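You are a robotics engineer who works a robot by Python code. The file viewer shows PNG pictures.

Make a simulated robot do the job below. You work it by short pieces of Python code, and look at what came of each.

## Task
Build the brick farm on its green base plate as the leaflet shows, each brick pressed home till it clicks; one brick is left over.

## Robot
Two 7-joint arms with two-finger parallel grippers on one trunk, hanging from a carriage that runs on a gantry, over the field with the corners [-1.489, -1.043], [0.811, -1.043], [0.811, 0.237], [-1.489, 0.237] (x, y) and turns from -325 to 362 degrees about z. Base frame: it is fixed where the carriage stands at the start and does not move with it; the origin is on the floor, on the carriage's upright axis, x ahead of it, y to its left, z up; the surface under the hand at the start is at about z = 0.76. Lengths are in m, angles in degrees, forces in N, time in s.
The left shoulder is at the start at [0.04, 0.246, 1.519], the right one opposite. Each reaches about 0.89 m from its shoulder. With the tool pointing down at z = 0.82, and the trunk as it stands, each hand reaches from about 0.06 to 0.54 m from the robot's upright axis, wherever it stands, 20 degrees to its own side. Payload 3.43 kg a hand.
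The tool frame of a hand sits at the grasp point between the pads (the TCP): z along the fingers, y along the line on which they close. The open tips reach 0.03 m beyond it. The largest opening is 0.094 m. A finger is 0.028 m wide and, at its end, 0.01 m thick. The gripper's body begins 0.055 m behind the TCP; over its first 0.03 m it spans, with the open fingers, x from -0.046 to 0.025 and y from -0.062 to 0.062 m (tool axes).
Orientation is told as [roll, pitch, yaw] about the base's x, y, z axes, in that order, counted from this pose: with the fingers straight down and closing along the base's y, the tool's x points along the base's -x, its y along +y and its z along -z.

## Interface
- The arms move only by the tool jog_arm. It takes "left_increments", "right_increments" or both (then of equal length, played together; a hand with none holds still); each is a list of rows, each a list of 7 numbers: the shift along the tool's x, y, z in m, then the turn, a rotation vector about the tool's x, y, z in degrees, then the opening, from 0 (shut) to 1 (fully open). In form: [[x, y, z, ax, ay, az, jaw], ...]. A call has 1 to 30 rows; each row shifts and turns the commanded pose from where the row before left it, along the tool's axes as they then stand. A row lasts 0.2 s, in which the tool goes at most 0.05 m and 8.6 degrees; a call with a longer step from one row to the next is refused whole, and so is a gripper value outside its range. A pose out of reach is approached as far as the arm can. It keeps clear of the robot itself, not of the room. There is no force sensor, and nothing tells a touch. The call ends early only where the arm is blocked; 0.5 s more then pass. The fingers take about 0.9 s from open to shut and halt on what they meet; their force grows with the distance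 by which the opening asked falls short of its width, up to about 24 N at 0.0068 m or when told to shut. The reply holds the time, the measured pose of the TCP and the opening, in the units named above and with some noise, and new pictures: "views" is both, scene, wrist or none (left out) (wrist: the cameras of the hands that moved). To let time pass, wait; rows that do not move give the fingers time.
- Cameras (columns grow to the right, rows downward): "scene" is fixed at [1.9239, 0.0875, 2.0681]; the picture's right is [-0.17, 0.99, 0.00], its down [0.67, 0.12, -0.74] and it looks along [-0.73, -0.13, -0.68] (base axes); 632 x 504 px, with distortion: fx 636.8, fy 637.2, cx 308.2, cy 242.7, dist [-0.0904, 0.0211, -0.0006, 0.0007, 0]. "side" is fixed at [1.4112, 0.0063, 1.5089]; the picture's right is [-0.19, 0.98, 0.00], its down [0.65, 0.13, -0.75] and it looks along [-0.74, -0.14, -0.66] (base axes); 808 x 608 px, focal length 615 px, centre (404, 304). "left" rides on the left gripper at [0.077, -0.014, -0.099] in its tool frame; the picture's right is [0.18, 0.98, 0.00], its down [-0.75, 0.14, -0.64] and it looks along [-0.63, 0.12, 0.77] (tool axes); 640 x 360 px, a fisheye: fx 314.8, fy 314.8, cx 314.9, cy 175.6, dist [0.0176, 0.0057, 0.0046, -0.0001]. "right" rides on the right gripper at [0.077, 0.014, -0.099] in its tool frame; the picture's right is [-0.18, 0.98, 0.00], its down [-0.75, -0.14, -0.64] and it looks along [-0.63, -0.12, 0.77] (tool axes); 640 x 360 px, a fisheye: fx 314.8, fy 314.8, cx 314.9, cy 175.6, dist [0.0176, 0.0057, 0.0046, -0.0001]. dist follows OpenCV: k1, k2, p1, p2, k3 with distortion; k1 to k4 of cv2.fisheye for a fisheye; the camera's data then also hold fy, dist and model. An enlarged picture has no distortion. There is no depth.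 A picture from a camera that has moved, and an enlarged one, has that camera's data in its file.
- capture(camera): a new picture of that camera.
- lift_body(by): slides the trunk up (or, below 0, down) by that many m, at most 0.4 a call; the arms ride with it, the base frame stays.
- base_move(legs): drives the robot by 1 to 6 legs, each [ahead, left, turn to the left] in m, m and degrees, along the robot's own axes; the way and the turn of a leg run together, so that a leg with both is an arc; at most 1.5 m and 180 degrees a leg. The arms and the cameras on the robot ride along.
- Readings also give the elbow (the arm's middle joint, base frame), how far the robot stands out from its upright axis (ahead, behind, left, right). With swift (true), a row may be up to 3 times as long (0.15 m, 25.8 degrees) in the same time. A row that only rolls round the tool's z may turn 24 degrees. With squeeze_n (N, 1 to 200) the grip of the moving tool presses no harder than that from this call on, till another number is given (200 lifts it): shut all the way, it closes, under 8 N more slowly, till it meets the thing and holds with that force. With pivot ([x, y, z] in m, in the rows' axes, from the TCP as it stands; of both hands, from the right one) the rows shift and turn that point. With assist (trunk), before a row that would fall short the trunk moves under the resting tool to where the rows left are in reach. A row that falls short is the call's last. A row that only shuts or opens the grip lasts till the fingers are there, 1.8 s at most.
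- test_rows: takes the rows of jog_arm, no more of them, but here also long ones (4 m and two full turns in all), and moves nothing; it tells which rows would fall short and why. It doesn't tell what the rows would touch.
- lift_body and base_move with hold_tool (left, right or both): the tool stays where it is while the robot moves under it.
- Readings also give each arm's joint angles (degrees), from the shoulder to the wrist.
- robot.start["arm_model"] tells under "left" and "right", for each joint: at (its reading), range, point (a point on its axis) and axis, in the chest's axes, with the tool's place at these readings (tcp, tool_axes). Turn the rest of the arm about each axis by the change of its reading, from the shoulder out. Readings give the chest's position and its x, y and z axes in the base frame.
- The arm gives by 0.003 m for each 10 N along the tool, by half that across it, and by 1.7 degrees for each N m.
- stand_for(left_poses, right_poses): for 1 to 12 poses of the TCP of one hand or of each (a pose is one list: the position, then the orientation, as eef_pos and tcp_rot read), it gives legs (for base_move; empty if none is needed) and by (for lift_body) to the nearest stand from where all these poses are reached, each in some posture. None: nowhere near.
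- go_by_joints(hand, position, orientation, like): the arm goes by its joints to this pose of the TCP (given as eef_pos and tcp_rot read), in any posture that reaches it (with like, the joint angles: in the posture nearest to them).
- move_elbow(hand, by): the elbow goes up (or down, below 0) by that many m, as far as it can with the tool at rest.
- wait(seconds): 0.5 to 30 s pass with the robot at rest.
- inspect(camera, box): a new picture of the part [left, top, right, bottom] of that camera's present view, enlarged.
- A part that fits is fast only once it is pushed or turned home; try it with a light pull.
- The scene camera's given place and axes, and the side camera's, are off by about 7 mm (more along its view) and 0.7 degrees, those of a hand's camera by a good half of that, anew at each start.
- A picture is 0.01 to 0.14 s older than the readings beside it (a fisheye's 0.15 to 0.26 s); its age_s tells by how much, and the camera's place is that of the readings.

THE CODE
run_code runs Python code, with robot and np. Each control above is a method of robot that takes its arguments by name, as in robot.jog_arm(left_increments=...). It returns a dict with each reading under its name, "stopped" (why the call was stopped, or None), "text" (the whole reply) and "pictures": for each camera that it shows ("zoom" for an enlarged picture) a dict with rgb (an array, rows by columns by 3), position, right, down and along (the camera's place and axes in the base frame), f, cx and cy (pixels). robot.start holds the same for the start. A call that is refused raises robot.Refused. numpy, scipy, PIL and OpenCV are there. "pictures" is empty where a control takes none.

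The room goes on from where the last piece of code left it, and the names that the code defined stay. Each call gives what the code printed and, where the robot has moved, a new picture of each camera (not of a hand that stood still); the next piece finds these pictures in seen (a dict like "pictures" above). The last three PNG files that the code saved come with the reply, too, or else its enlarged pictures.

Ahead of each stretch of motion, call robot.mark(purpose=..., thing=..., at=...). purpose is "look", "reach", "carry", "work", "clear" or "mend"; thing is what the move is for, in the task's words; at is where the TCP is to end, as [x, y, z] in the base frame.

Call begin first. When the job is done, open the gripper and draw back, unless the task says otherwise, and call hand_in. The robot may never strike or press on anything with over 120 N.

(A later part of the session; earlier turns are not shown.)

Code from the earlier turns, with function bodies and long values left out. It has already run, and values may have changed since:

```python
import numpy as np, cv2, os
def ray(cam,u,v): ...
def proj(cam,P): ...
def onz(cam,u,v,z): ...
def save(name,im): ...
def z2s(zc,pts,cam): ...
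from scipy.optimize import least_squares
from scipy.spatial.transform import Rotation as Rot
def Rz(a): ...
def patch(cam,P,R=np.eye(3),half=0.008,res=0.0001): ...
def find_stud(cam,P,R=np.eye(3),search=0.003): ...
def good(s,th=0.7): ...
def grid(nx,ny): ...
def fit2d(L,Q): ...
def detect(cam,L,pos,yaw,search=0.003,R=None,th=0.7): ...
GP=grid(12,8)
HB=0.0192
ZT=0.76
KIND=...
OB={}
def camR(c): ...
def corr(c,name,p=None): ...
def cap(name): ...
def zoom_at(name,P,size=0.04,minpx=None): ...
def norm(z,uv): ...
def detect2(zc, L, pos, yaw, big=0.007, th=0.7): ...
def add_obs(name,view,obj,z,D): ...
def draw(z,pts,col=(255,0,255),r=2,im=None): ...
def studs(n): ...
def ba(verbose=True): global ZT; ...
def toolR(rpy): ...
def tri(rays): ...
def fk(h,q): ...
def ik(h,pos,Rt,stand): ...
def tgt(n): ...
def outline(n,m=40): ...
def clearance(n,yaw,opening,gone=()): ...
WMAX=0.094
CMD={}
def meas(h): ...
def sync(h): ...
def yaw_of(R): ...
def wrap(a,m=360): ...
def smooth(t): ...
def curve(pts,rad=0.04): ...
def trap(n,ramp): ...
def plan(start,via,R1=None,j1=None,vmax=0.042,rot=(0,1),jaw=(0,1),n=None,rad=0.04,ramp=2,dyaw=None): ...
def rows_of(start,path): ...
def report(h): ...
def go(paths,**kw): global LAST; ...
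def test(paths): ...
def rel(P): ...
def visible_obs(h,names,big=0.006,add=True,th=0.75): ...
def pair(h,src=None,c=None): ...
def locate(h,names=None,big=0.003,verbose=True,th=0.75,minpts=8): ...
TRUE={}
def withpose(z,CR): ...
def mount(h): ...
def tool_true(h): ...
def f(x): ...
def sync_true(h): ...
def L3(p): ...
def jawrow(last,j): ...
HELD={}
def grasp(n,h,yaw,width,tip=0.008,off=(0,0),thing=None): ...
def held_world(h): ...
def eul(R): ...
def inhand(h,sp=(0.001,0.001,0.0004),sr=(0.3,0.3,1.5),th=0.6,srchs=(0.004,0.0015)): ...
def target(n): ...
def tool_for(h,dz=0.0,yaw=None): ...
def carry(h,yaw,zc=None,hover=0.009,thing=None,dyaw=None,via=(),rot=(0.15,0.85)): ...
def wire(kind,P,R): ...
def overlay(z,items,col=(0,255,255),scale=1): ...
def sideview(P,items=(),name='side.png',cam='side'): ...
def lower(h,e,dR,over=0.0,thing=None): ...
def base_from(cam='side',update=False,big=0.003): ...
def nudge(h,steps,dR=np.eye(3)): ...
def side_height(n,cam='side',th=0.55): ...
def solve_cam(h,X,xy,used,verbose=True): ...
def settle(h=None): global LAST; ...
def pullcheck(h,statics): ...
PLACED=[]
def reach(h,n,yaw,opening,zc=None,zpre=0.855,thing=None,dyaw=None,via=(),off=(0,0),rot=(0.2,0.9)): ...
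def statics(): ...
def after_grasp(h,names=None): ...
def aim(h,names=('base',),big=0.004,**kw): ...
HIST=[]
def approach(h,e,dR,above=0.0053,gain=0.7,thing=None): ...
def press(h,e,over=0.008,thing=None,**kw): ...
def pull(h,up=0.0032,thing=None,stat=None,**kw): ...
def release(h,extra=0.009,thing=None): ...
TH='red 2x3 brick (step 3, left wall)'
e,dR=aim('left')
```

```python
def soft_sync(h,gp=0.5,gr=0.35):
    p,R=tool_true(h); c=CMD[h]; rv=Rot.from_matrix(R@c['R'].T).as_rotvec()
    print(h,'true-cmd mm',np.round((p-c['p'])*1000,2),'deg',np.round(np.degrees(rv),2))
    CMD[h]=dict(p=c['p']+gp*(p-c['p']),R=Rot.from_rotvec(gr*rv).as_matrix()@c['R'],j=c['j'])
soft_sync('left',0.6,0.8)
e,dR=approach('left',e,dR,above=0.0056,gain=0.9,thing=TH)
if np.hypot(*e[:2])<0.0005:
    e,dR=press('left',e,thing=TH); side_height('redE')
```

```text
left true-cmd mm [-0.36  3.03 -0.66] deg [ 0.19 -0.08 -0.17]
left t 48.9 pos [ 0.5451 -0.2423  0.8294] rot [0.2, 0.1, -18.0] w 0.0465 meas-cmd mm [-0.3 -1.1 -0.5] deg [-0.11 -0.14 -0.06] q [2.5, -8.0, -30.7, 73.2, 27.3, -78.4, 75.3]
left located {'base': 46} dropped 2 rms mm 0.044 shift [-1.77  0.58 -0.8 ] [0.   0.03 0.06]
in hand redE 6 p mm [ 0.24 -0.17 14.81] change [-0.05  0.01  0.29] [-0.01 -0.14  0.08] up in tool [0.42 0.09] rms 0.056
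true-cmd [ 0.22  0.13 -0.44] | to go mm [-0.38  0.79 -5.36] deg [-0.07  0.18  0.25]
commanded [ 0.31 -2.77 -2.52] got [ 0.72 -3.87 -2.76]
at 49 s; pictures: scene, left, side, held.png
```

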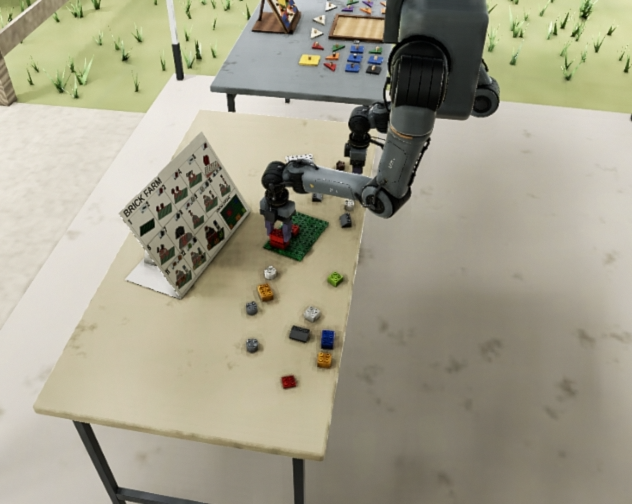

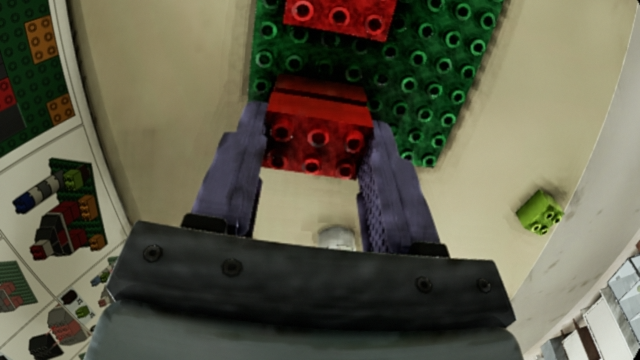

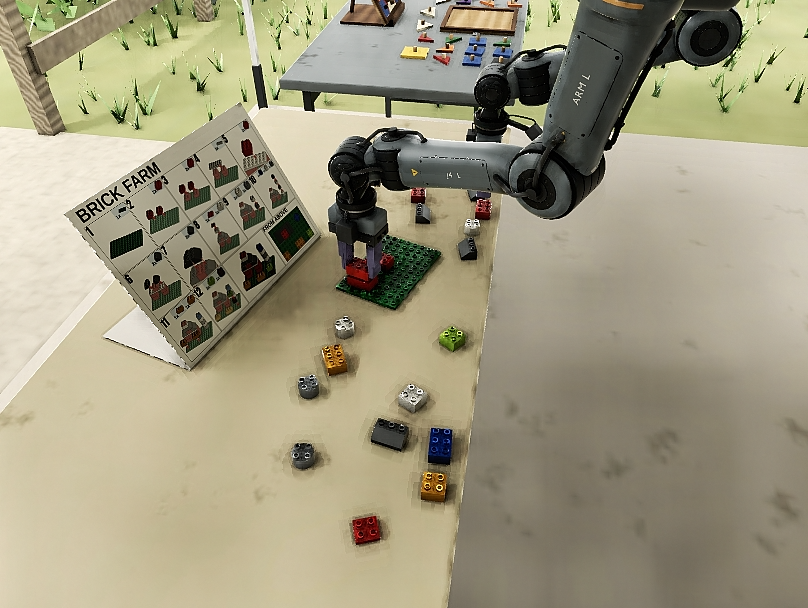

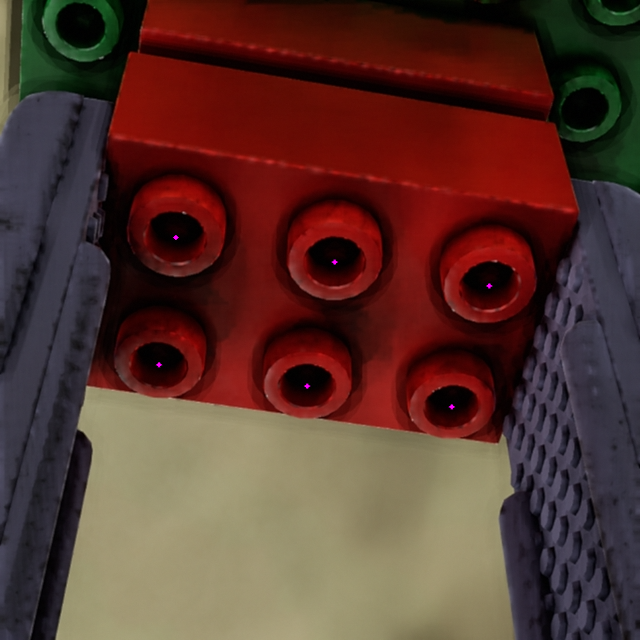

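```python
def touch(h,e,gain=0.4,below=0.002,thing=None):
    c=CMD[h]; H=HELD[h]; d=np.array([gain*e[0],gain*e[1],e[2]+0.0045-below]); H['seat']=c['p']+[d[0],d[1],e[2]]
    robot.mark(purpose='work',thing=thing or H['n'],at=L3(tool_true(h)[0]+e))
    go({h:[dict(p=c['p']+d*[1,1,0.4],R=c['R'],j=c['j']),dict(p=c['p']+d,R=c['R'],j=c['j'])]}); settle()
    e2,dR2=aim(h); HIST.append((h,H['n'],d*1000,(e-e2)*1000)); print('commanded',np.round(d*1000,2),'got',np.round((e-e2)*1000,2)); return e2,dR2
e,dR=touch('left',e,thing=TH)
```

```text
left t 50.1 pos [ 0.5461 -0.2402  0.826 ] rot [0.2, 0.2, -17.9] w 0.0465 meas-cmd mm [ 0.9  0.6 -1.1] deg [-0.08 -0.04  0.04] q [2.4, -8.1, -30.4, 73.0, 27.1, -78.0, 75.3]
left located {'base': 46} dropped 3 rms mm 0.04 shift [-1.94 -1.07 -0.58] [0.09 0.03 0.28]
in hand redE 6 p mm [ 0.24 -0.17 14.81] change [-0.05  0.01  0.29] [-0.04 -0.14  0.04] up in tool [0.41 0.07] rms 0.056
true-cmd [0.36 0.52 0.06] | to go mm [-0.37  0.07 -2.99] deg [-0.17  0.21 -0.02]
commanded [-0.15  0.32 -2.86] got [-0.    0.72 -2.37]
at 51 s; pictures: scene, side, held.png
```

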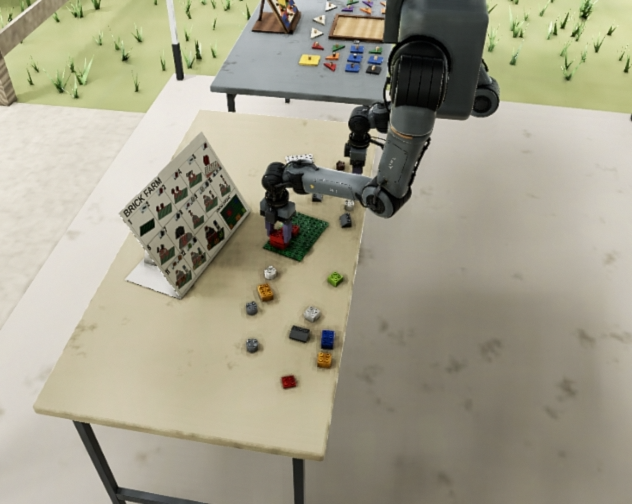

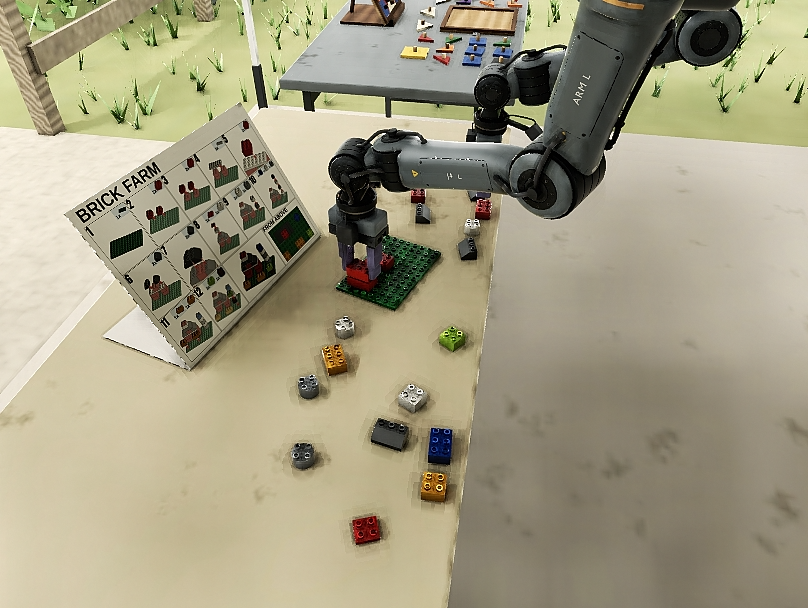

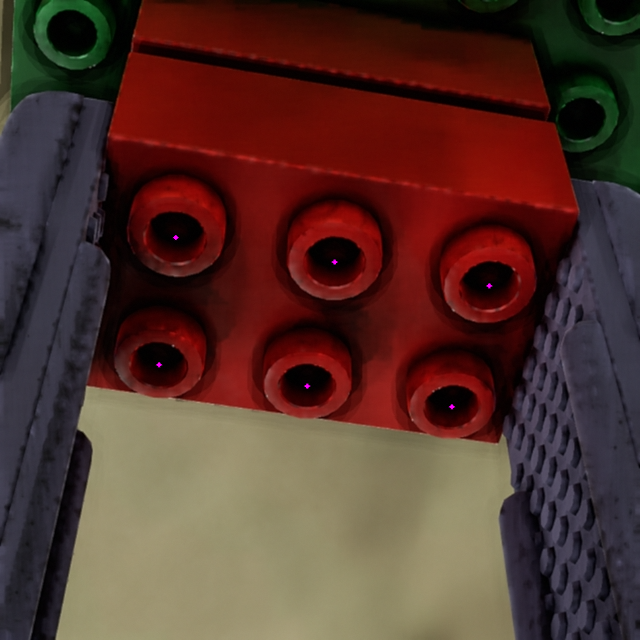

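```python
def finish(h,e,TH,over=0.008,up=0.0022,**kw):
    n=HELD[h]['n']; e,dR=press(h,e*[0,0,1],over=over,thing=TH,**kw)
    if abs(e[2])<0.0007:
        e2,dR=pull(h,up=up,thing=TH,**kw); print('gap change under pull mm',round((e[2]-e2[2])*1000,2)); return e2,dR
    print('NOT HOME'); return e,dR
e,dR=finish('left',e,TH)
```

```text
left t 51.8 pos [ 0.5459 -0.2415  0.823 ] rot [0.4, 0.3, -17.9] w 0.0468 meas-cmd mm [ 0.7 -0.7  6.9] deg [ 0.14 -0.01  0.04] q [2.7, -8.6, -29.8, 71.6, 26.8, -77.3, 75.2]
left located {'base': 49} dropped 3 rms mm 0.047 shift [-1.71 -0.54 -0.26] [ 0.06 -0.1   0.43]
in hand redE 6 p mm [ 0.32 -0.12 14.35] change [ 0.04  0.07 -0.17] [ 0.04 -0.29 -0.03] up in tool [0.57 0.15] rms 0.059
true-cmd [0.27 0.4  7.2 ] | to go mm [-0.22  0.07  0.4 ] deg [-0.2   0.35 -0.15]
left t 53.4 pos [ 0.5458 -0.2419  0.8256] rot [0.2, 0.1, -17.9] w 0.0466 meas-cmd mm [ 0.6 -1.1 -0.7] deg [-0.11 -0.14  0.04] q [2.6, -8.2, -30.5, 72.5, 27.4, -77.8, 75.2]
left located {'base': 47} dropped 2 rms mm 0.049 shift [-0.77 -0.34 -3.24] [0.15 0.08 0.36]
in hand redE 6 p mm [ 0.21 -0.12 14.5 ] change [-0.07  0.06 -0.02] [ 0.07 -0.28  0.02] up in tool [0.56 0.18] rms 0.058
true-cmd [ 0.27  0.42 -3.02] | to go mm [-0.33  0.09  0.57] deg [-0.18  0.33 -0.1 ]
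left located {'base': 47} dropped 2 rms mm 0.049 shift [-0.76 -0.34 -3.24] [0.15 0.08 0.36]
left located {'lime': 4} dropped 0 rms mm 0.018 shift [-0.42  0.16 -0.9 ] [-0.04  0.02  0.05]
tool true-cmd [ 0.66  0.14 -0.57] plate under tool moved [ 0.38 -0.28  2.46] tilt [-0.19 -0.06 -0.32] corners up [2.59 2.28 1.93 2.24]
gap change under pull mm -0.17
at 54 s; pictures: scene, side, held.png
```

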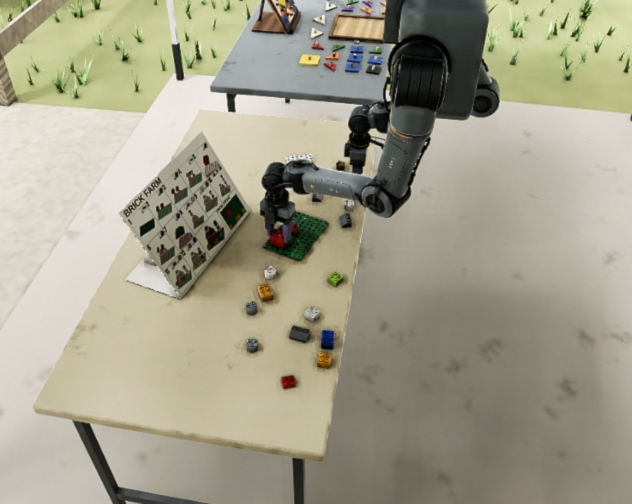

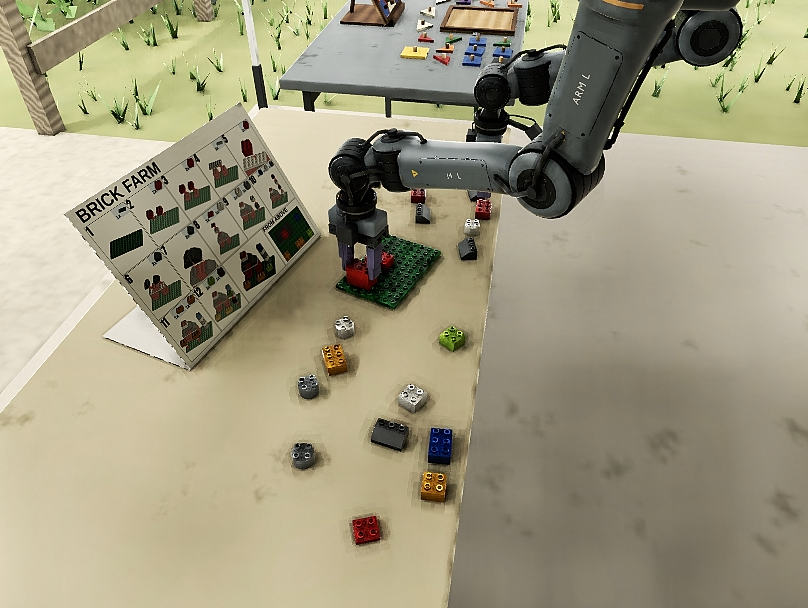

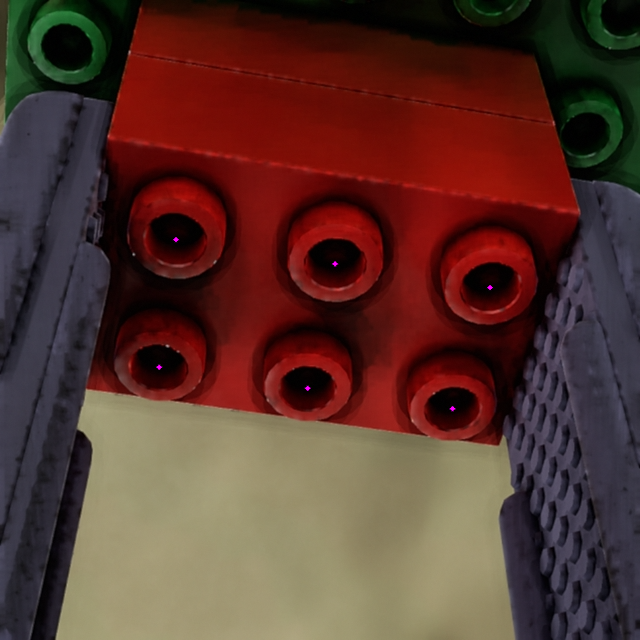

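```python
def base_by_hand(h,big=0.006):
    locate(h,statics(),big=0.004); o=OB['base']; z=zoom_at(h,o['pos'],0.10)
    if z is None: print('plate not in view'); return
    z=withpose(z,TRUE[h]); D=detect2(z,GP,o['pos'],o['yaw'],big,th=0.75)
    if len(D)<10: print('few plate studs',len(D)); return
    l=np.array([d['l'] for d in D]);Q=np.array([d['Q'] for d in D]); t,a,s,e=fit2d(l,Q)
    for _ in range(2):
        r=np.linalg.norm((l@Rz(a).T)[:,:2]+t-Q[:,:2],axis=1); k=r<max(0.0003,2.5*np.median(r)); t,a,s,e=fit2d(l[k],Q[k])
    print('base by',h,k.sum(),'moved mm',np.round((t-o['pos'][:2])*1000,2),'deg',round(a-o['yaw'],2),'scale',round(s,4),'rms',round(e*1000,2))
    o['pos']=np.r_[t,o['pos'][2]]; o['yaw']=a
release('left',thing=TH); settle(); base_from(update=True,big=0.005); side_height('redE')
reach('left','slD',OB['slD']['yaw'],0.060,thing='dark grey slope (step 6, left)',off=(0.0015,0))
TH='red 2x3 brick (step 3, right wall)'
base_by_hand('right'); soft_sync('right',0.7,0.3)
grasp('redC','right',OB['redC']['yaw']-180,0.048,tip=0.0085,thing=TH); after_grasp('right')
carry('right',-18,hover=0.009,thing=TH); settle(); e,dR=aim('right'); soft_sync('right',0.3,0.3)
```

```text
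left t 54.7 pos [ 0.5457 -0.2411  0.8234] rot [0.2, 0.1, -17.9] w 0.0566 meas-cmd mm [ 0.5 -0.3 -0.9] deg [-0.11 -0.14  0.04] q [2.5, -8.4, -30.3, 72.1, 27.2, -77.4, 75.1]
base by side 60 moved mm [ 0.7  -0.13] deg -0.29 scale 1.0003 rms 0.08
redE side (stud, high by, aside) mm [(0.0, 0.09, -0.04), (1.0, 0.09, -0.13), (3.0, 0.1, -0.03), (4.0, 0.1, -0.12), (5.0, 0.17, -0.08)]
12 rows every row is in reach yaw -17.9 -> -10.2
left t 58.2 pos [ 0.8804 -0.1194  0.8534] rot [0.3, 0.0, -10.3] w 0.0594 meas-cmd mm [-0.3 -0.7 -1.6] deg [ 0.3  -0.05 -0.08] q [-18.1, -10.6, 23.7, 103.4, 17.3, -82.5, 35.8]
right located {'blueR': 4, 'brownR': 2, 'redC': 6, 'slA': 2, 'slC': 3, 'whiteRA': 3} dropped 0 rms mm 0.049 shift [-0.81  0.28 -0.1 ] [0.06 0.07 0.04]
base by right 48 moved mm [ 0.08 -0.04] deg -0.02 scale 1.0006 rms 0.09
right true-cmd mm [ 0.6  -1.33  0.11] deg [-0.06  0.01  0.11]
right t 60.1 pos [ 0.2552 -0.0373  0.7966] rot [0.0, 0.0, -89.5] w 0.0464 meas-cmd mm [-0.2  1.3 -1.9] deg [-0.   -0.   -0.01] q [-37.2, -3.6, 4.4, 103.4, 0.5, -66.0, -5.7]
right located {'blueR': 4, 'slA': 2, 'slC': 3, 'whiteRA': 4} dropped 0 rms mm 0.041 shift [-1.26  0.19  0.89] [ 0.08  0.01 -0.04]
true-cmd [-0.82  1.98 -1.72] [-0.05  0.    0.11]
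in hand redC 6 p mm [-2.19 -0.09 13.13] change [-0.22 -0.89  0.05] [ 0.   -0.03 -0.18] up in tool [-0.03  0.  ] rms 0.046
14 rows every row is in reach yaw -89.5 -> -18.1
right t 63.9 pos [ 0.4826 -0.218   0.831 ] rot [-0.2, 0.1, -18.1] w 0.0464 meas-cmd mm [ 0.1  2.1 -0.4] deg [-0.15  0.18  0.01] q [2.1, 1.7, -33.9, 79.6, -13.5, -80.0, -23.8]
right located {'base': 41} dropped 1 rms mm 0.05 shift [1.39 0.15 0.45] [ 0.    0.12 -0.08]
in hand redC 6 p mm [-2.17 -0.12 13.35] change [ 0.02 -0.03  0.22] [-0.07 -0.25  0.09] up in tool [ 0.23 -0.07] rms 0.065
true-cmd [-0.1   2.27 -0.29] | to go mm [ 0.19 -2.19 -8.48] deg [ 0.24 -0.    0.04]
right true-cmd mm [-0.1   2.27 -0.29] deg [-0.23  0.27  0.04]
at 64 s; pictures: scene, right, left, side, held.png
```

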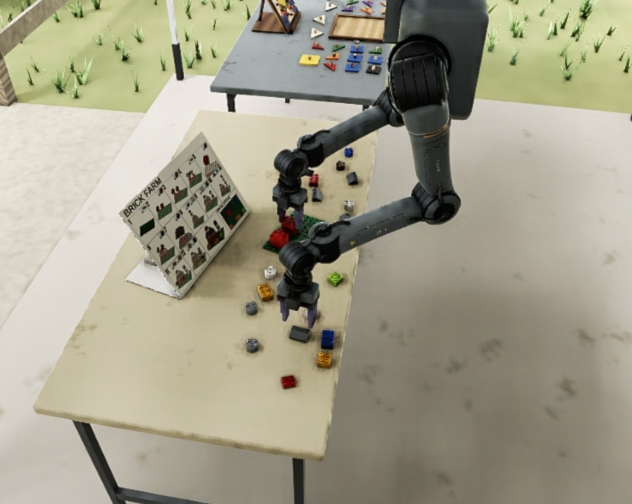

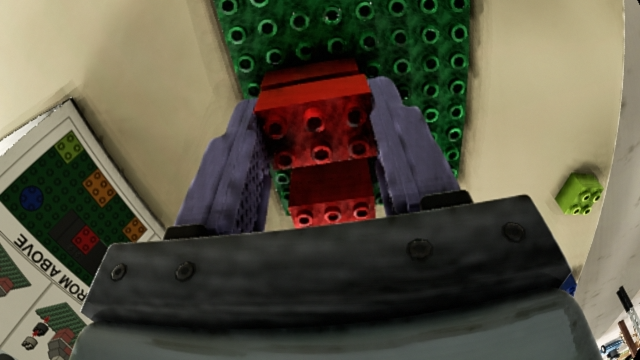

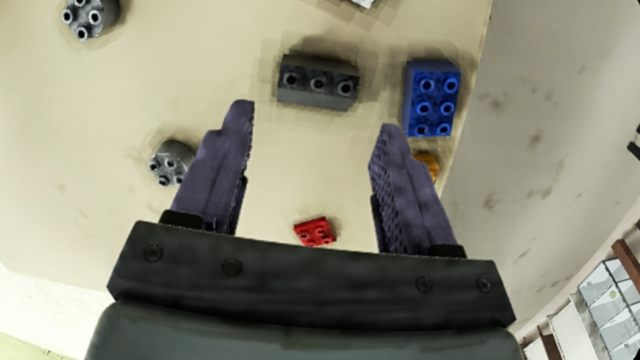

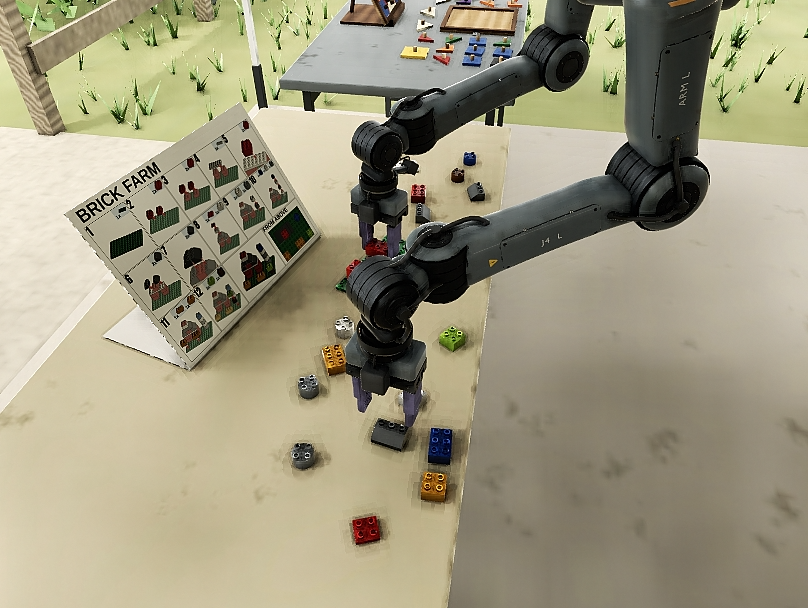

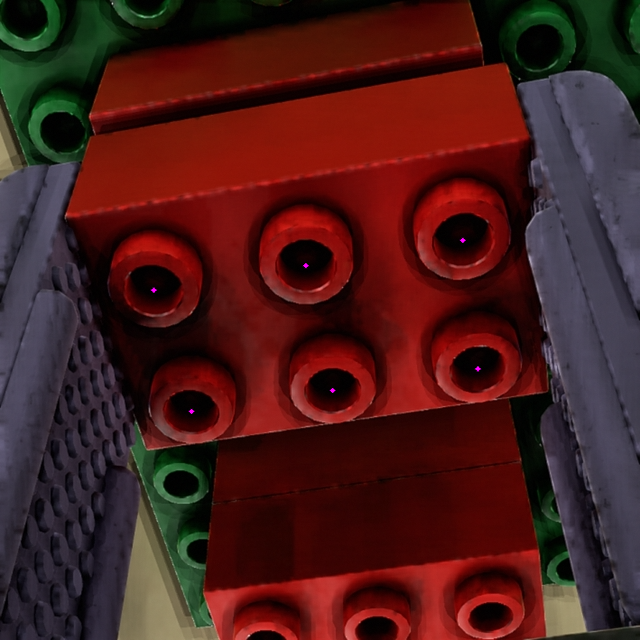

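```python
def seat(h,e,dR,TH,over=0.008,up=0.0017,gain=0.75):
    e,dR=approach(h,e,dR,above=0.0056,gain=gain,thing=TH)
    if np.hypot(*e[:2])>0.0011: print('too far aside'); return e,dR
    if np.hypot(*e[:2])>0.00045:
        e,dR=touch(h,e,thing=TH)
        if e[2]<-0.0036 and np.hypot(*e[:2])>0.0005: print('NOT ENTERED'); return e,dR
    return finish(h,e,TH,over=over,up=up)
e,dR=seat('right',e,dR,TH)
```

```text
right t 65.0 pos [ 0.4818 -0.2216  0.8271] rot [-0.2, 0.1, -18.1] w 0.0464 meas-cmd mm [-0.9 -0.5 -1.4] deg [-0.08  0.1   0.  ] q [2.5, 1.6, -33.7, 78.7, -13.5, -79.5, -23.9]
right located {'base': 39} dropped 0 rms mm 0.042 shift [ 0.79 -0.55 -0.65] [0.13 0.07 0.07]
in hand redC 6 p mm [-2.16 -0.12 13.34] change [ 0.02 -0.03  0.21] [-0.07 -0.25  0.1 ] up in tool [ 0.23 -0.06] rms 0.064
true-cmd [-0.92  0.63 -0.32] | to go mm [ 0.91  0.41 -5.49] deg [ 0.23 -0.    0.06]
commanded [ 0.14 -1.64 -2.88] got [-0.71 -2.6  -2.99]
right t 66.1 pos [ 0.4825 -0.2204  0.8247] rot [-0.3, 0.1, -18.0] w 0.0464 meas-cmd mm [-0.5  0.5 -0.8] deg [-0.18  0.13  0.1 ] q [2.7, 1.5, -34.0, 78.1, -13.4, -79.1, -23.8]
right located {'base': 41} dropped 0 rms mm 0.041 shift [ 1.32 -0.5  -0.26] [-0.05  0.17 -0.05]
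in hand redC 6 p mm [-2.18 -0.13 13.37] change [ 0.01 -0.04  0.24] [-0.07 -0.28  0.11] up in tool [ 0.25 -0.07] rms 0.07
true-cmd [0.   0.85 0.31] | to go mm [-0.41  0.02 -3.11] deg [0.21 0.08 0.02]
commanded [ 0.36  0.16 -2.99] got [ 1.31  0.39 -2.38]
right t 67.6 pos [ 0.4827 -0.2212  0.8216] rot [0.1, 0.2, -18.0] w 0.0464 meas-cmd mm [-0.3 -0.3  7.2] deg [0.23 0.1  0.1 ] q [3.0, 1.2, -33.9, 77.0, -13.5, -78.6, -23.9]
right located {'base': 40} dropped 0 rms mm 0.041 shift [ 2.2  -0.52  0.16] [-0.03  0.08 -0.01]
in hand redC 6 p mm [-2.17 -0.1  13.32] change [ 0.01 -0.    0.19] [-0.07 -0.24  0.07] up in tool [ 0.21 -0.07] rms 0.062
true-cmd [-0.    0.62  7.84] | to go mm [-0.43  0.16  0.43] deg [-0.06  0.11 -0.06]
right t 69.2 pos [ 0.4829 -0.2207  0.8241] rot [0.0, 0.2, -18.0] w 0.0464 meas-cmd mm [-0.1  0.2  0. ] deg [0.14 0.14 0.1 ] q [2.8, 1.4, -33.9, 77.7, -13.5, -79.0, -23.8]
right located {'base': 40} dropped 0 rms mm 0.042 shift [ 0.76 -1.12 -2.56] [0.14 0.03 0.13]
in hand redC 6 p mm [-2.15 -0.12 13.28] change [ 0.04 -0.02  0.15] [-0.04 -0.24  0.1 ] up in tool [ 0.22 -0.04] rms 0.057
true-cmd [ 0.04  0.72 -1.78] | to go mm [-0.42  0.09  0.31] deg [ 0.05  0.04 -0.01]
right located {'base': 40} dropped 0 rms mm 0.042 shift [ 0.77 -1.13 -2.55] [0.14 0.03 0.13]
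right located {'lime': 4} dropped 0 rms mm 0.023 shift [ 0.18 -0.36 -0.27] [-0.    0.    0.03]
tool true-cmd [-0.55  1.15  0.61] plate under tool moved [-0.58  0.44  2.4 ] tilt [-0.14 -0.03 -0.1 ] corners up [2.58 2.34 2.11 2.35]
gap change under pull mm 0.12
at 70 s; pictures: scene, right, side, held.png
```

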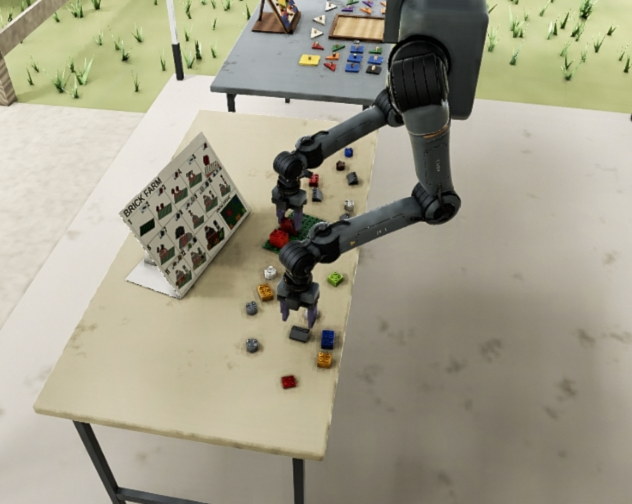

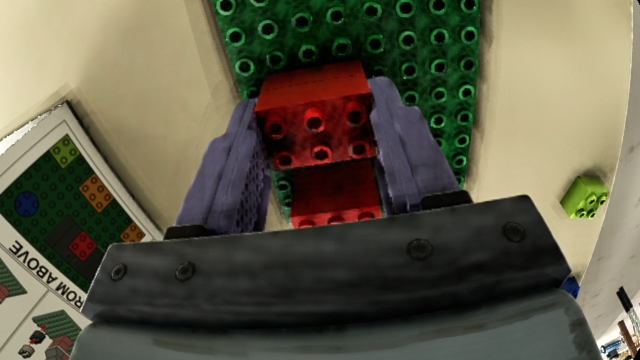

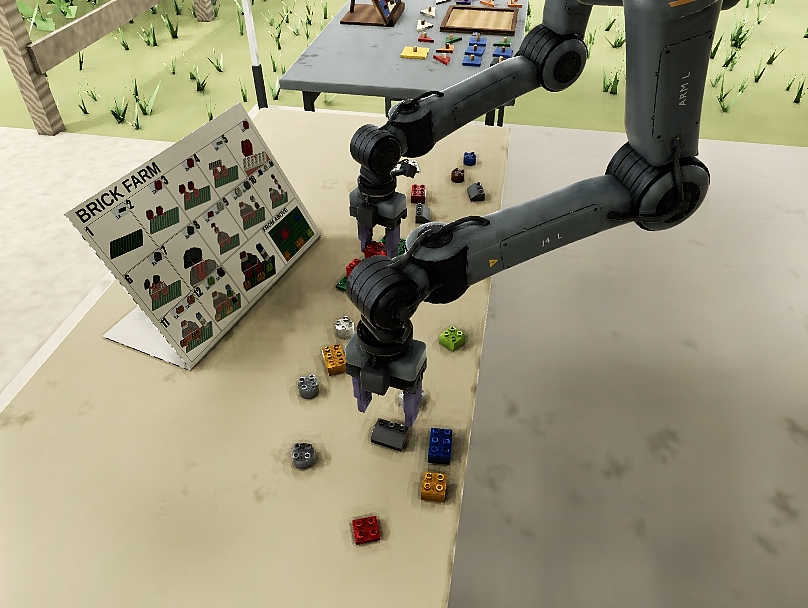

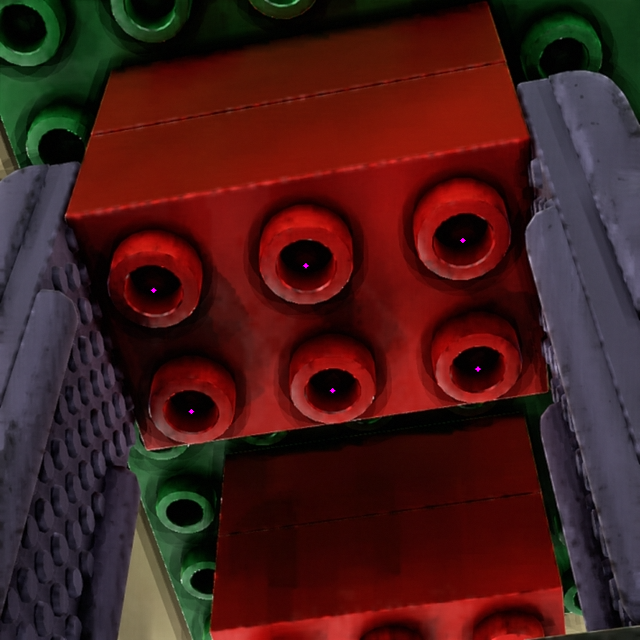

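```python
locate('right',['base']); zt=withpose(HELD['right']['z'],TRUE['right']); P,R=target('redC')
# corners of the top face and of the seam, picked in the last close picture
top=[((-1,-1),(66,216)),((-1,1),(530,141)),((1,1),(548,392)),((1,-1),(143,448))]; seam=[((-1,-1),(91,134)),((-1,1),(505,62))]
def f(x):
    o=[proj(zt,P+R@[s[0]*(0.016-x[1]),s[1]*(0.024-x[1]),-x[0]])[0]-uv for s,uv in top]+[proj(zt,P+R@[s[0]*(0.016-x[1]),s[1]*(0.024-x[1]),-x[0]-HB])[0]-uv for s,uv in seam]
    return np.concatenate(o)
s=least_squares(f,[0.0045,0.0001],x_scale=0.001); print(s.x*1000,np.round(s.fun,1))
print(proj(zt,P+KIND['b23']['L']@R.T))
```

```text
right located {'base': 40} dropped 0 rms mm 0.042 shift [ 0.76 -1.13 -2.56] [0.14 0.03 0.13]
[3.79215185 0.43190039] [-2.1  1.1 -2.2 -2.8 -1.6 -0.4  2.4  1.6 -0.7  1.5 -1.  -0.1]
[[151.45258213 287.94152574]
 [304.23293068 263.32611319]
 [461.89448731 237.9242582 ]
 [189.43882302 409.72011314]
 [331.14519465 388.74687837]
 [477.02937912 367.1553069 ]]
at 70 s; pictures: 514_zoom.png
```

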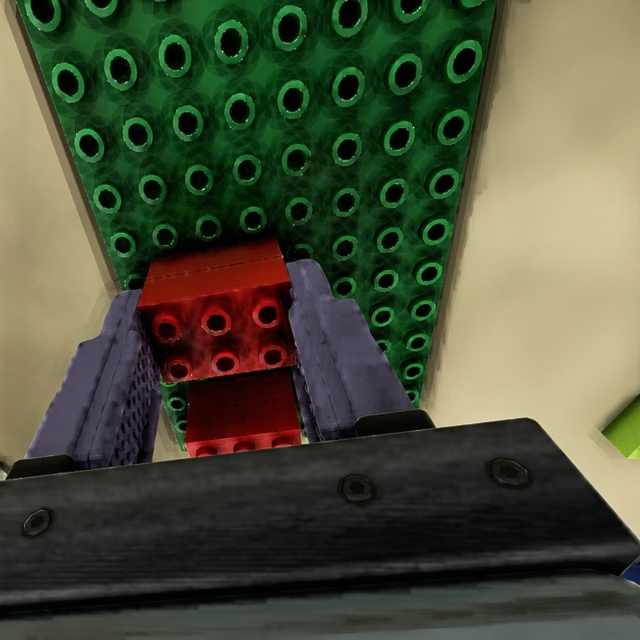

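```python
BIAS=np.array([0.00033,0,-0.00033])
def held_world(h):
    p,R=tool_true(h); H=HELD[h]; return p+R@(H['p']+BIAS),R@H['R']
def tool_for(h,dz=0.0,yaw=None):
    H=HELD[h]; n=H['n']; P,Rt=target(n); k=OB[n]['kind']; step={'slp':360,'b23':180,'p63':180}.get(k,90)
    yaw=yaw_of(CMD[h]['R']) if yaw is None else yaw
    c=[Rz(a)@Rt@H['R'].T for a in range(0,360,step)]; R=min(c,key=lambda R:abs(wrap(yaw_of(R)-yaw)))
    return P+[0,0,dz]-R@(H['p']+BIAS),R
release('right',thing=TH); soft_sync_p=None
TH='white 6x3 plate (step 4)'
reach('right','wplate',OB['wplate']['yaw']-180,0.062,zpre=0.815,zc=0.875,thing=TH); settle()
locate('right',statics(),big=0.004); p,R=tool_true('right'); print(np.round((p-CMD['right']['p'])*1000,2),eul(R@CMD['right']['R'].T))
base_from(big=0.005)
```

```text
right t 70.5 pos [ 0.4841 -0.2214  0.8214] rot [0.0, 0.2, -18.0] w 0.0566 meas-cmd mm [ 1.1 -0.5 -1.2] deg [0.14 0.14 0.1 ] q [2.9, 1.4, -33.9, 77.4, -13.5, -78.7, -23.8]
13 rows every row is in reach yaw -18.1 -> -71.0
right t 73.6 pos [ 0.0948 -0.2611  0.8143] rot [0.0, -0.1, -71.1] w 0.0618 meas-cmd mm [-2.7 -1.5 -0.7] deg [-0.09 -0.03 -0.11] q [2.1, 4.2, 25.4, 73.6, -13.0, -76.8, -30.7]
right located {'wplate': 18, 'redA': 6} dropped 0 rms mm 0.026 shift [-1.13  0.15 -0.33] [0.06 0.08 0.07]
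[-2.3   0.18 -0.59] [-0.16  0.06 -0.02]
base by side 10 moved mm [-0.56 -0.09] deg -0.01 scale 0.9999 rms 0.09
at 74 s; pictures: scene, right, side, 520_zoom.png, 521_zoom.png, 523_zoom.png
```

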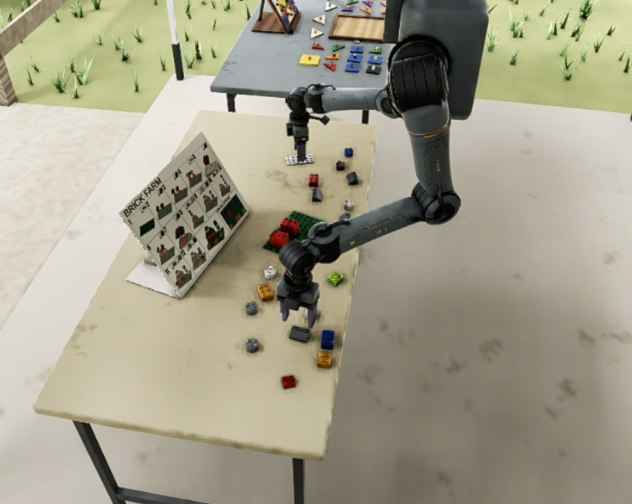

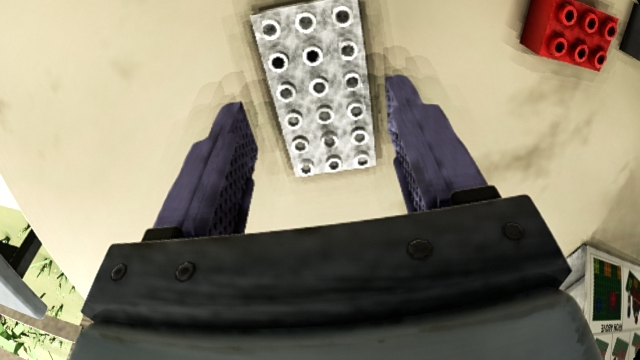

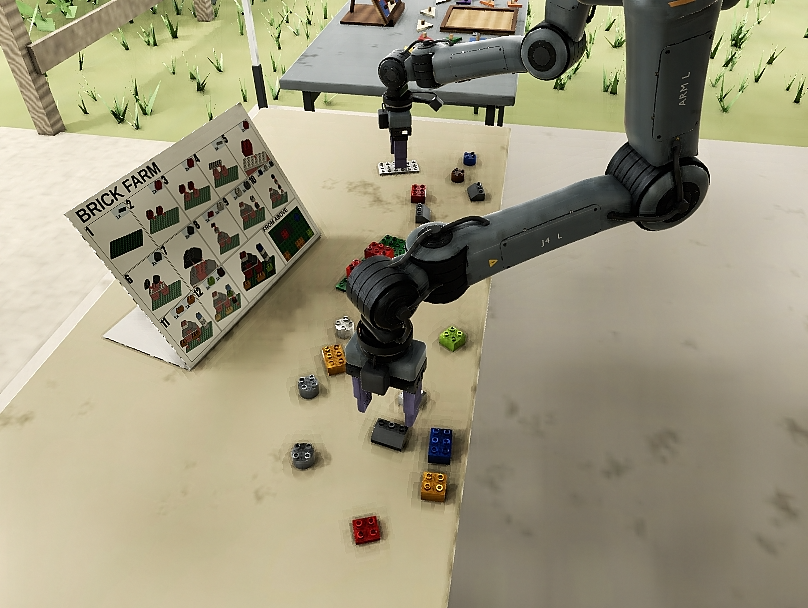

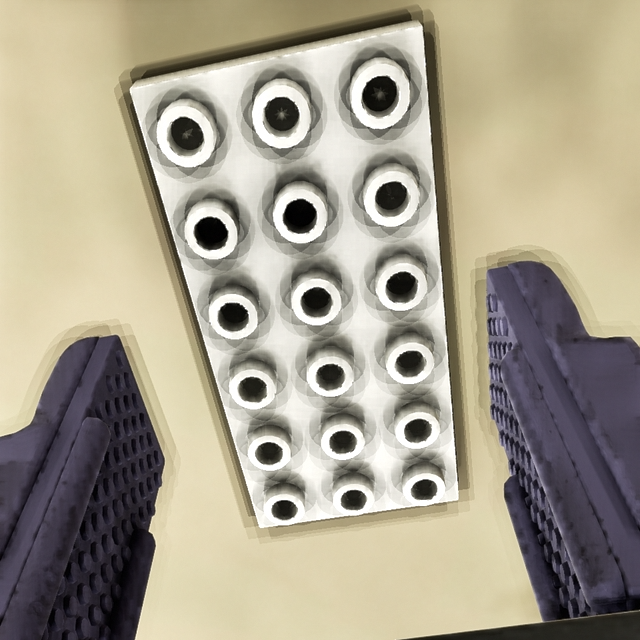

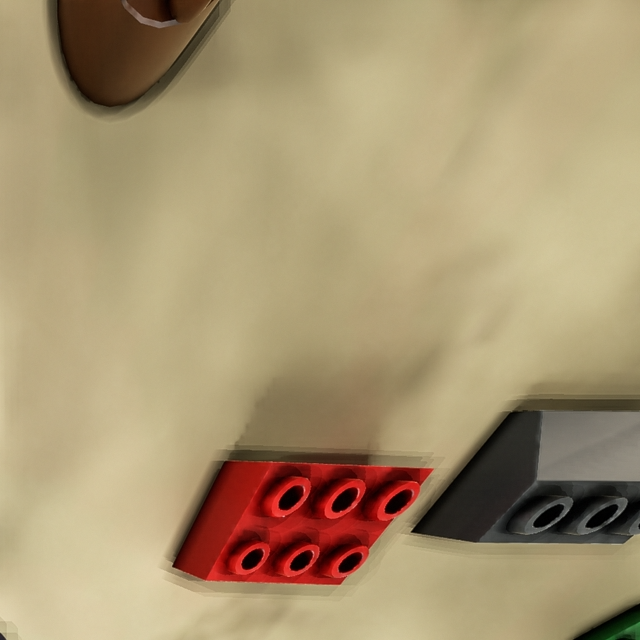

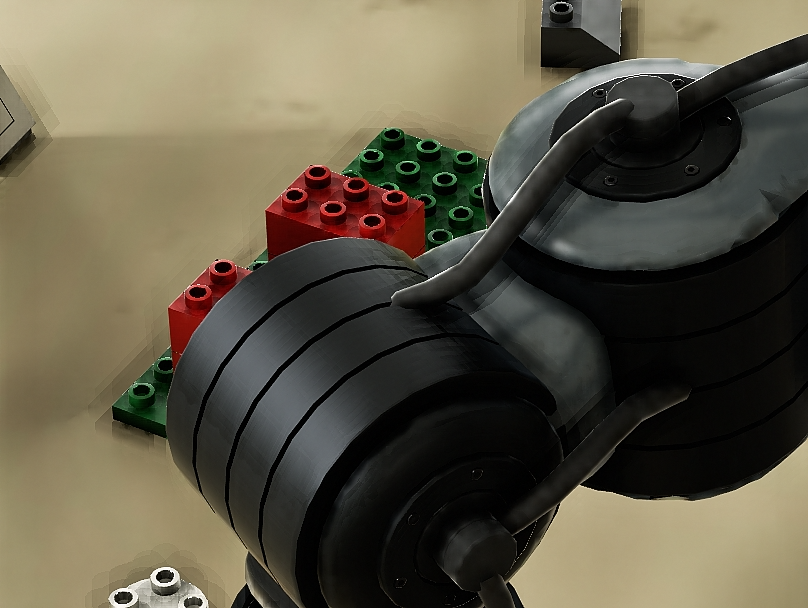

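```python
base_from(update=True,big=0.005); soft_sync('right',0.6,0.3)
grasp('wplate','right',OB['wplate']['yaw']-180,0.048,tip=0.0021,thing=TH); after_grasp('right')
print('tips above table mm',round((tool_true('right')[0][2]-0.03-ZT-0.0005)*1000,2))
```

```text
base by side 10 moved mm [-0.56 -0.09] deg -0.01 scale 1.0 rms 0.09
right true-cmd mm [-2.3   0.18 -0.59] deg [-0.16  0.06 -0.02]
right t 75.5 pos [ 0.0978 -0.2613  0.7918] rot [-0.1, 0.1, -71.0] w 0.0471 meas-cmd mm [ 0.3 -1.7 -0.3] deg [ 0.06  0.13 -0.01] q [3.1, 5.2, 23.9, 68.5, -12.1, -73.2, -30.5]
right located {'redA': 6} dropped 0 rms mm 0.011 shift [-0.62  0.43 -0.06] [-0.01  0.01  0.  ]
true-cmd [-0.29  0.09  0.91] [ 0.1   0.01 -0.09]
in hand wplate 18 p mm [ 2.000e-02 -1.300e-01  2.222e+01] change [ 0.24 -0.36  0.1 ] [-0.04  0.05  0.06] up in tool [ 0.05 -0.02] rms 0.039
tips above table mm 2.51
at 76 s; pictures: scene, right, side, held.png
```

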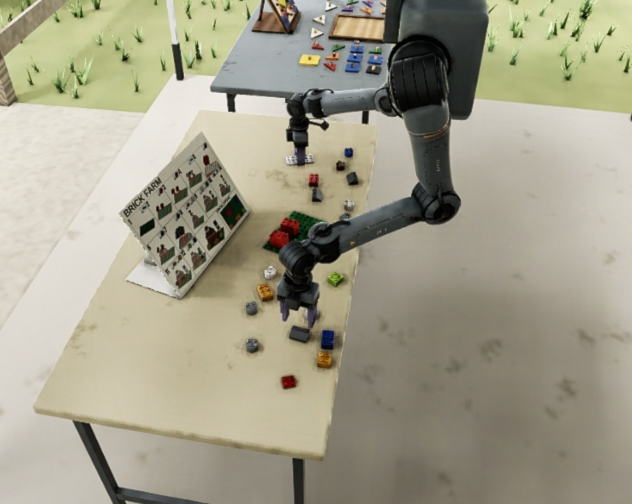

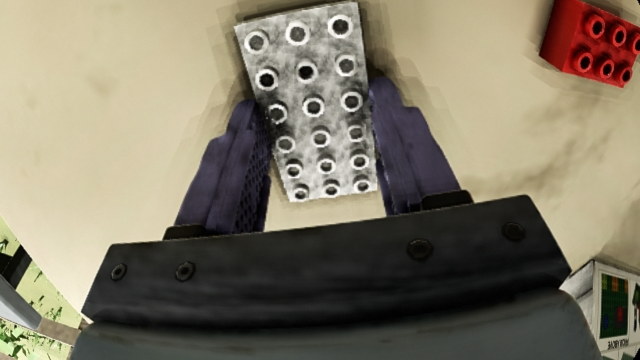

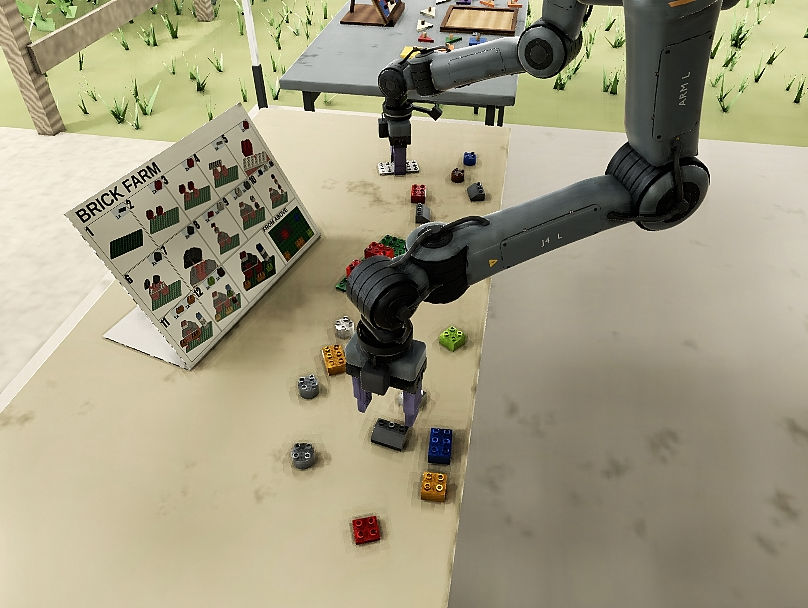

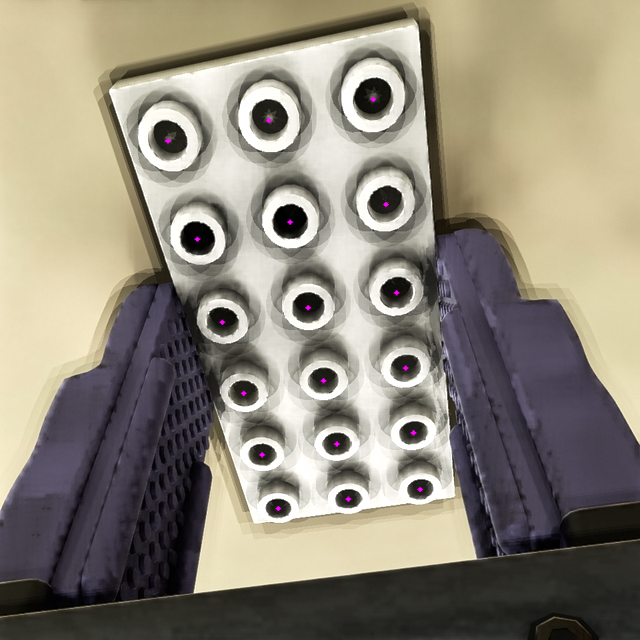

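```python
carry('right',-18,hover=0.009,thing=TH); settle(); e,dR=aim('right',sr=(0.7,0.7,1.5)); soft_sync('right',0.3,0.3)
```

```text
15 rows every row is in reach yaw -71.0 -> -18.1
right t 79.5 pos [ 0.518  -0.2305  0.8455] rot [0.0, 0.1, -18.2] w 0.0468 meas-cmd mm [ 3.1  0.4 -1.1] deg [ 0.04  0.04 -0.12] q [6.0, -1.5, -35.7, 76.6, -16.5, -82.2, -18.8]
right located {'base': 33} dropped 0 rms mm 0.049 shift [ 1.5  -0.51  0.69] [0.01 0.07 0.01]
in hand wplate 18 p mm [ 0.03 -0.1  22.2 ] change [ 0.02  0.02 -0.02] [-0.08 -0.19  0.  ] up in tool [ 0.24 -0.1 ] rms 0.044
true-cmd [1.67 0.78 0.38] | to go mm [-1.62 -0.84 -9.4 ] deg [-0.1  0.1  0.1]
right true-cmd mm [1.67 0.78 0.38] deg [ 0.08  0.11 -0.1 ]
at 80 s; pictures: scene, right, side, held.png
```

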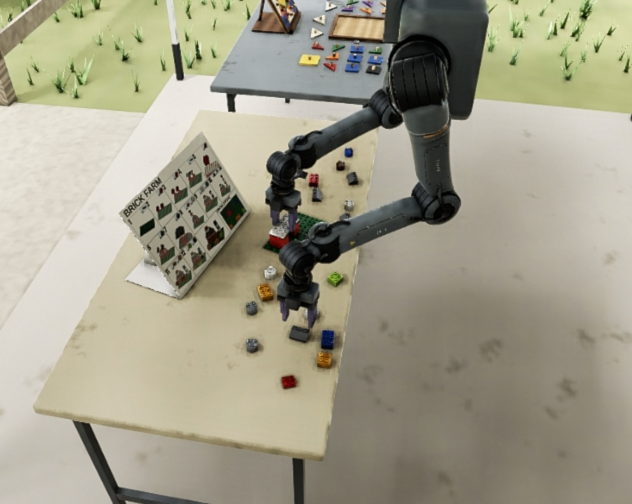

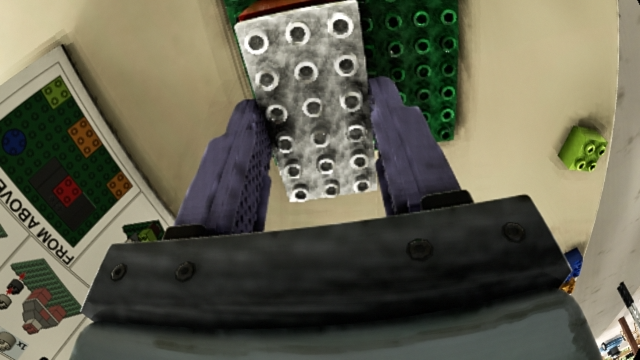

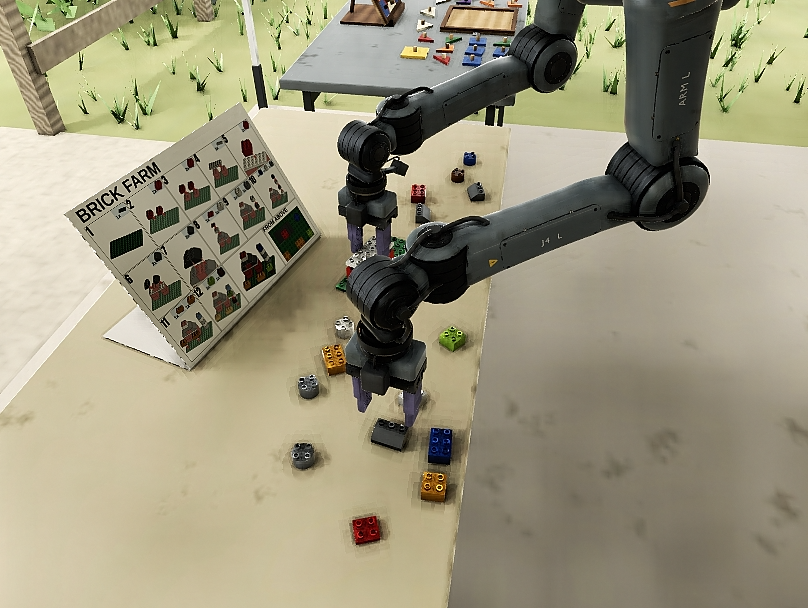

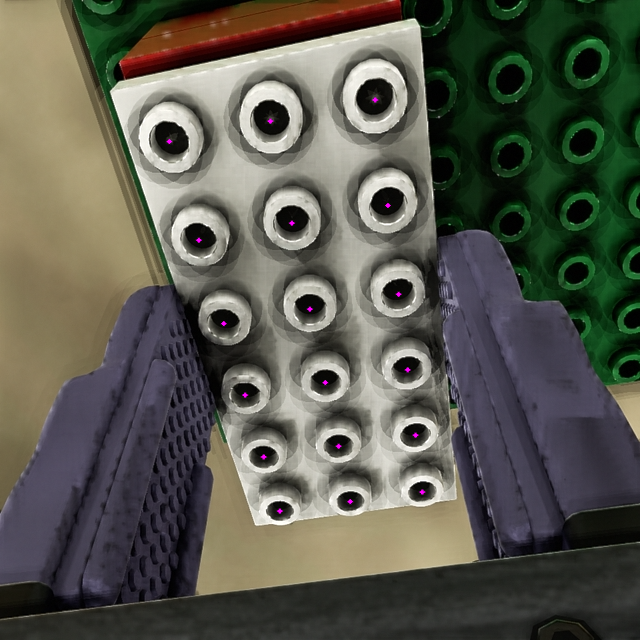

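```python
e,dR=approach('right',e,dR,above=0.0056,gain=0.7,thing=TH)
if np.hypot(*e[:2])<0.0011:
    if np.hypot(*e[:2])>0.00045: e,dR=touch('right',e,thing=TH)
    if e[2]>-0.0036 or np.hypot(*e[:2])<0.0005:
        e,dR=press('right',e*[0,0,1],over=0.009,thing=TH,sp=(0.0004,0.001,0.002),sr=(1,1,1.5))
```

```text
right t 80.7 pos [ 0.5154 -0.2316  0.8424] rot [0.0, 0.2, -18.2] w 0.0468 meas-cmd mm [ 1.2 -0.4 -0.5] deg [ 0.04  0.11 -0.09] q [6.1, -1.5, -35.5, 76.0, -16.5, -81.7, -19.0]
right located {'base': 37} dropped 0 rms mm 0.041 shift [ 1.26  0.18 -0.4 ] [0.   0.15 0.05]
in hand wplate 18 p mm [ 0.06 -0.1  22.15] change [ 0.04  0.03 -0.07] [-0.06 -0.14  0.01] up in tool [ 0.19 -0.09] rms 0.044
true-cmd [0.73 0.2  0.7 ] | to go mm [-0.03  0.04 -6.08] deg [-0.2   0.03  0.1 ]
commanded [-1.13 -0.59 -3.8 ] got [-1.59 -0.88 -3.33]
right t 82.8 pos [ 0.5154 -0.2325  0.8363] rot [0.1, 0.2, -18.1] w 0.0472 meas-cmd mm [ 1.2 -1.3  8.5] deg [0.14 0.08 0.01] q [6.8, -1.7, -35.9, 74.0, -16.3, -80.4, -18.9]
right located {'base': 37} dropped 0 rms mm 0.045 shift [-1.31  0.92 -0.97] [0.07 0.09 0.07]
in hand wplate 17 p mm [ 0.72 -0.13 18.71] change [ 0.7  -0.01 -3.51] [-0.36 -0.51  0.04] up in tool [ 0.56 -0.38] rms 0.054
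true-cmd [ 1.22 -0.07  9.14] | to go mm [ 0.12  0.13 -2.9 ] deg [-0.45  0.46 -0.  ]
at 83 s; pictures: scene, right, side, held.png
```

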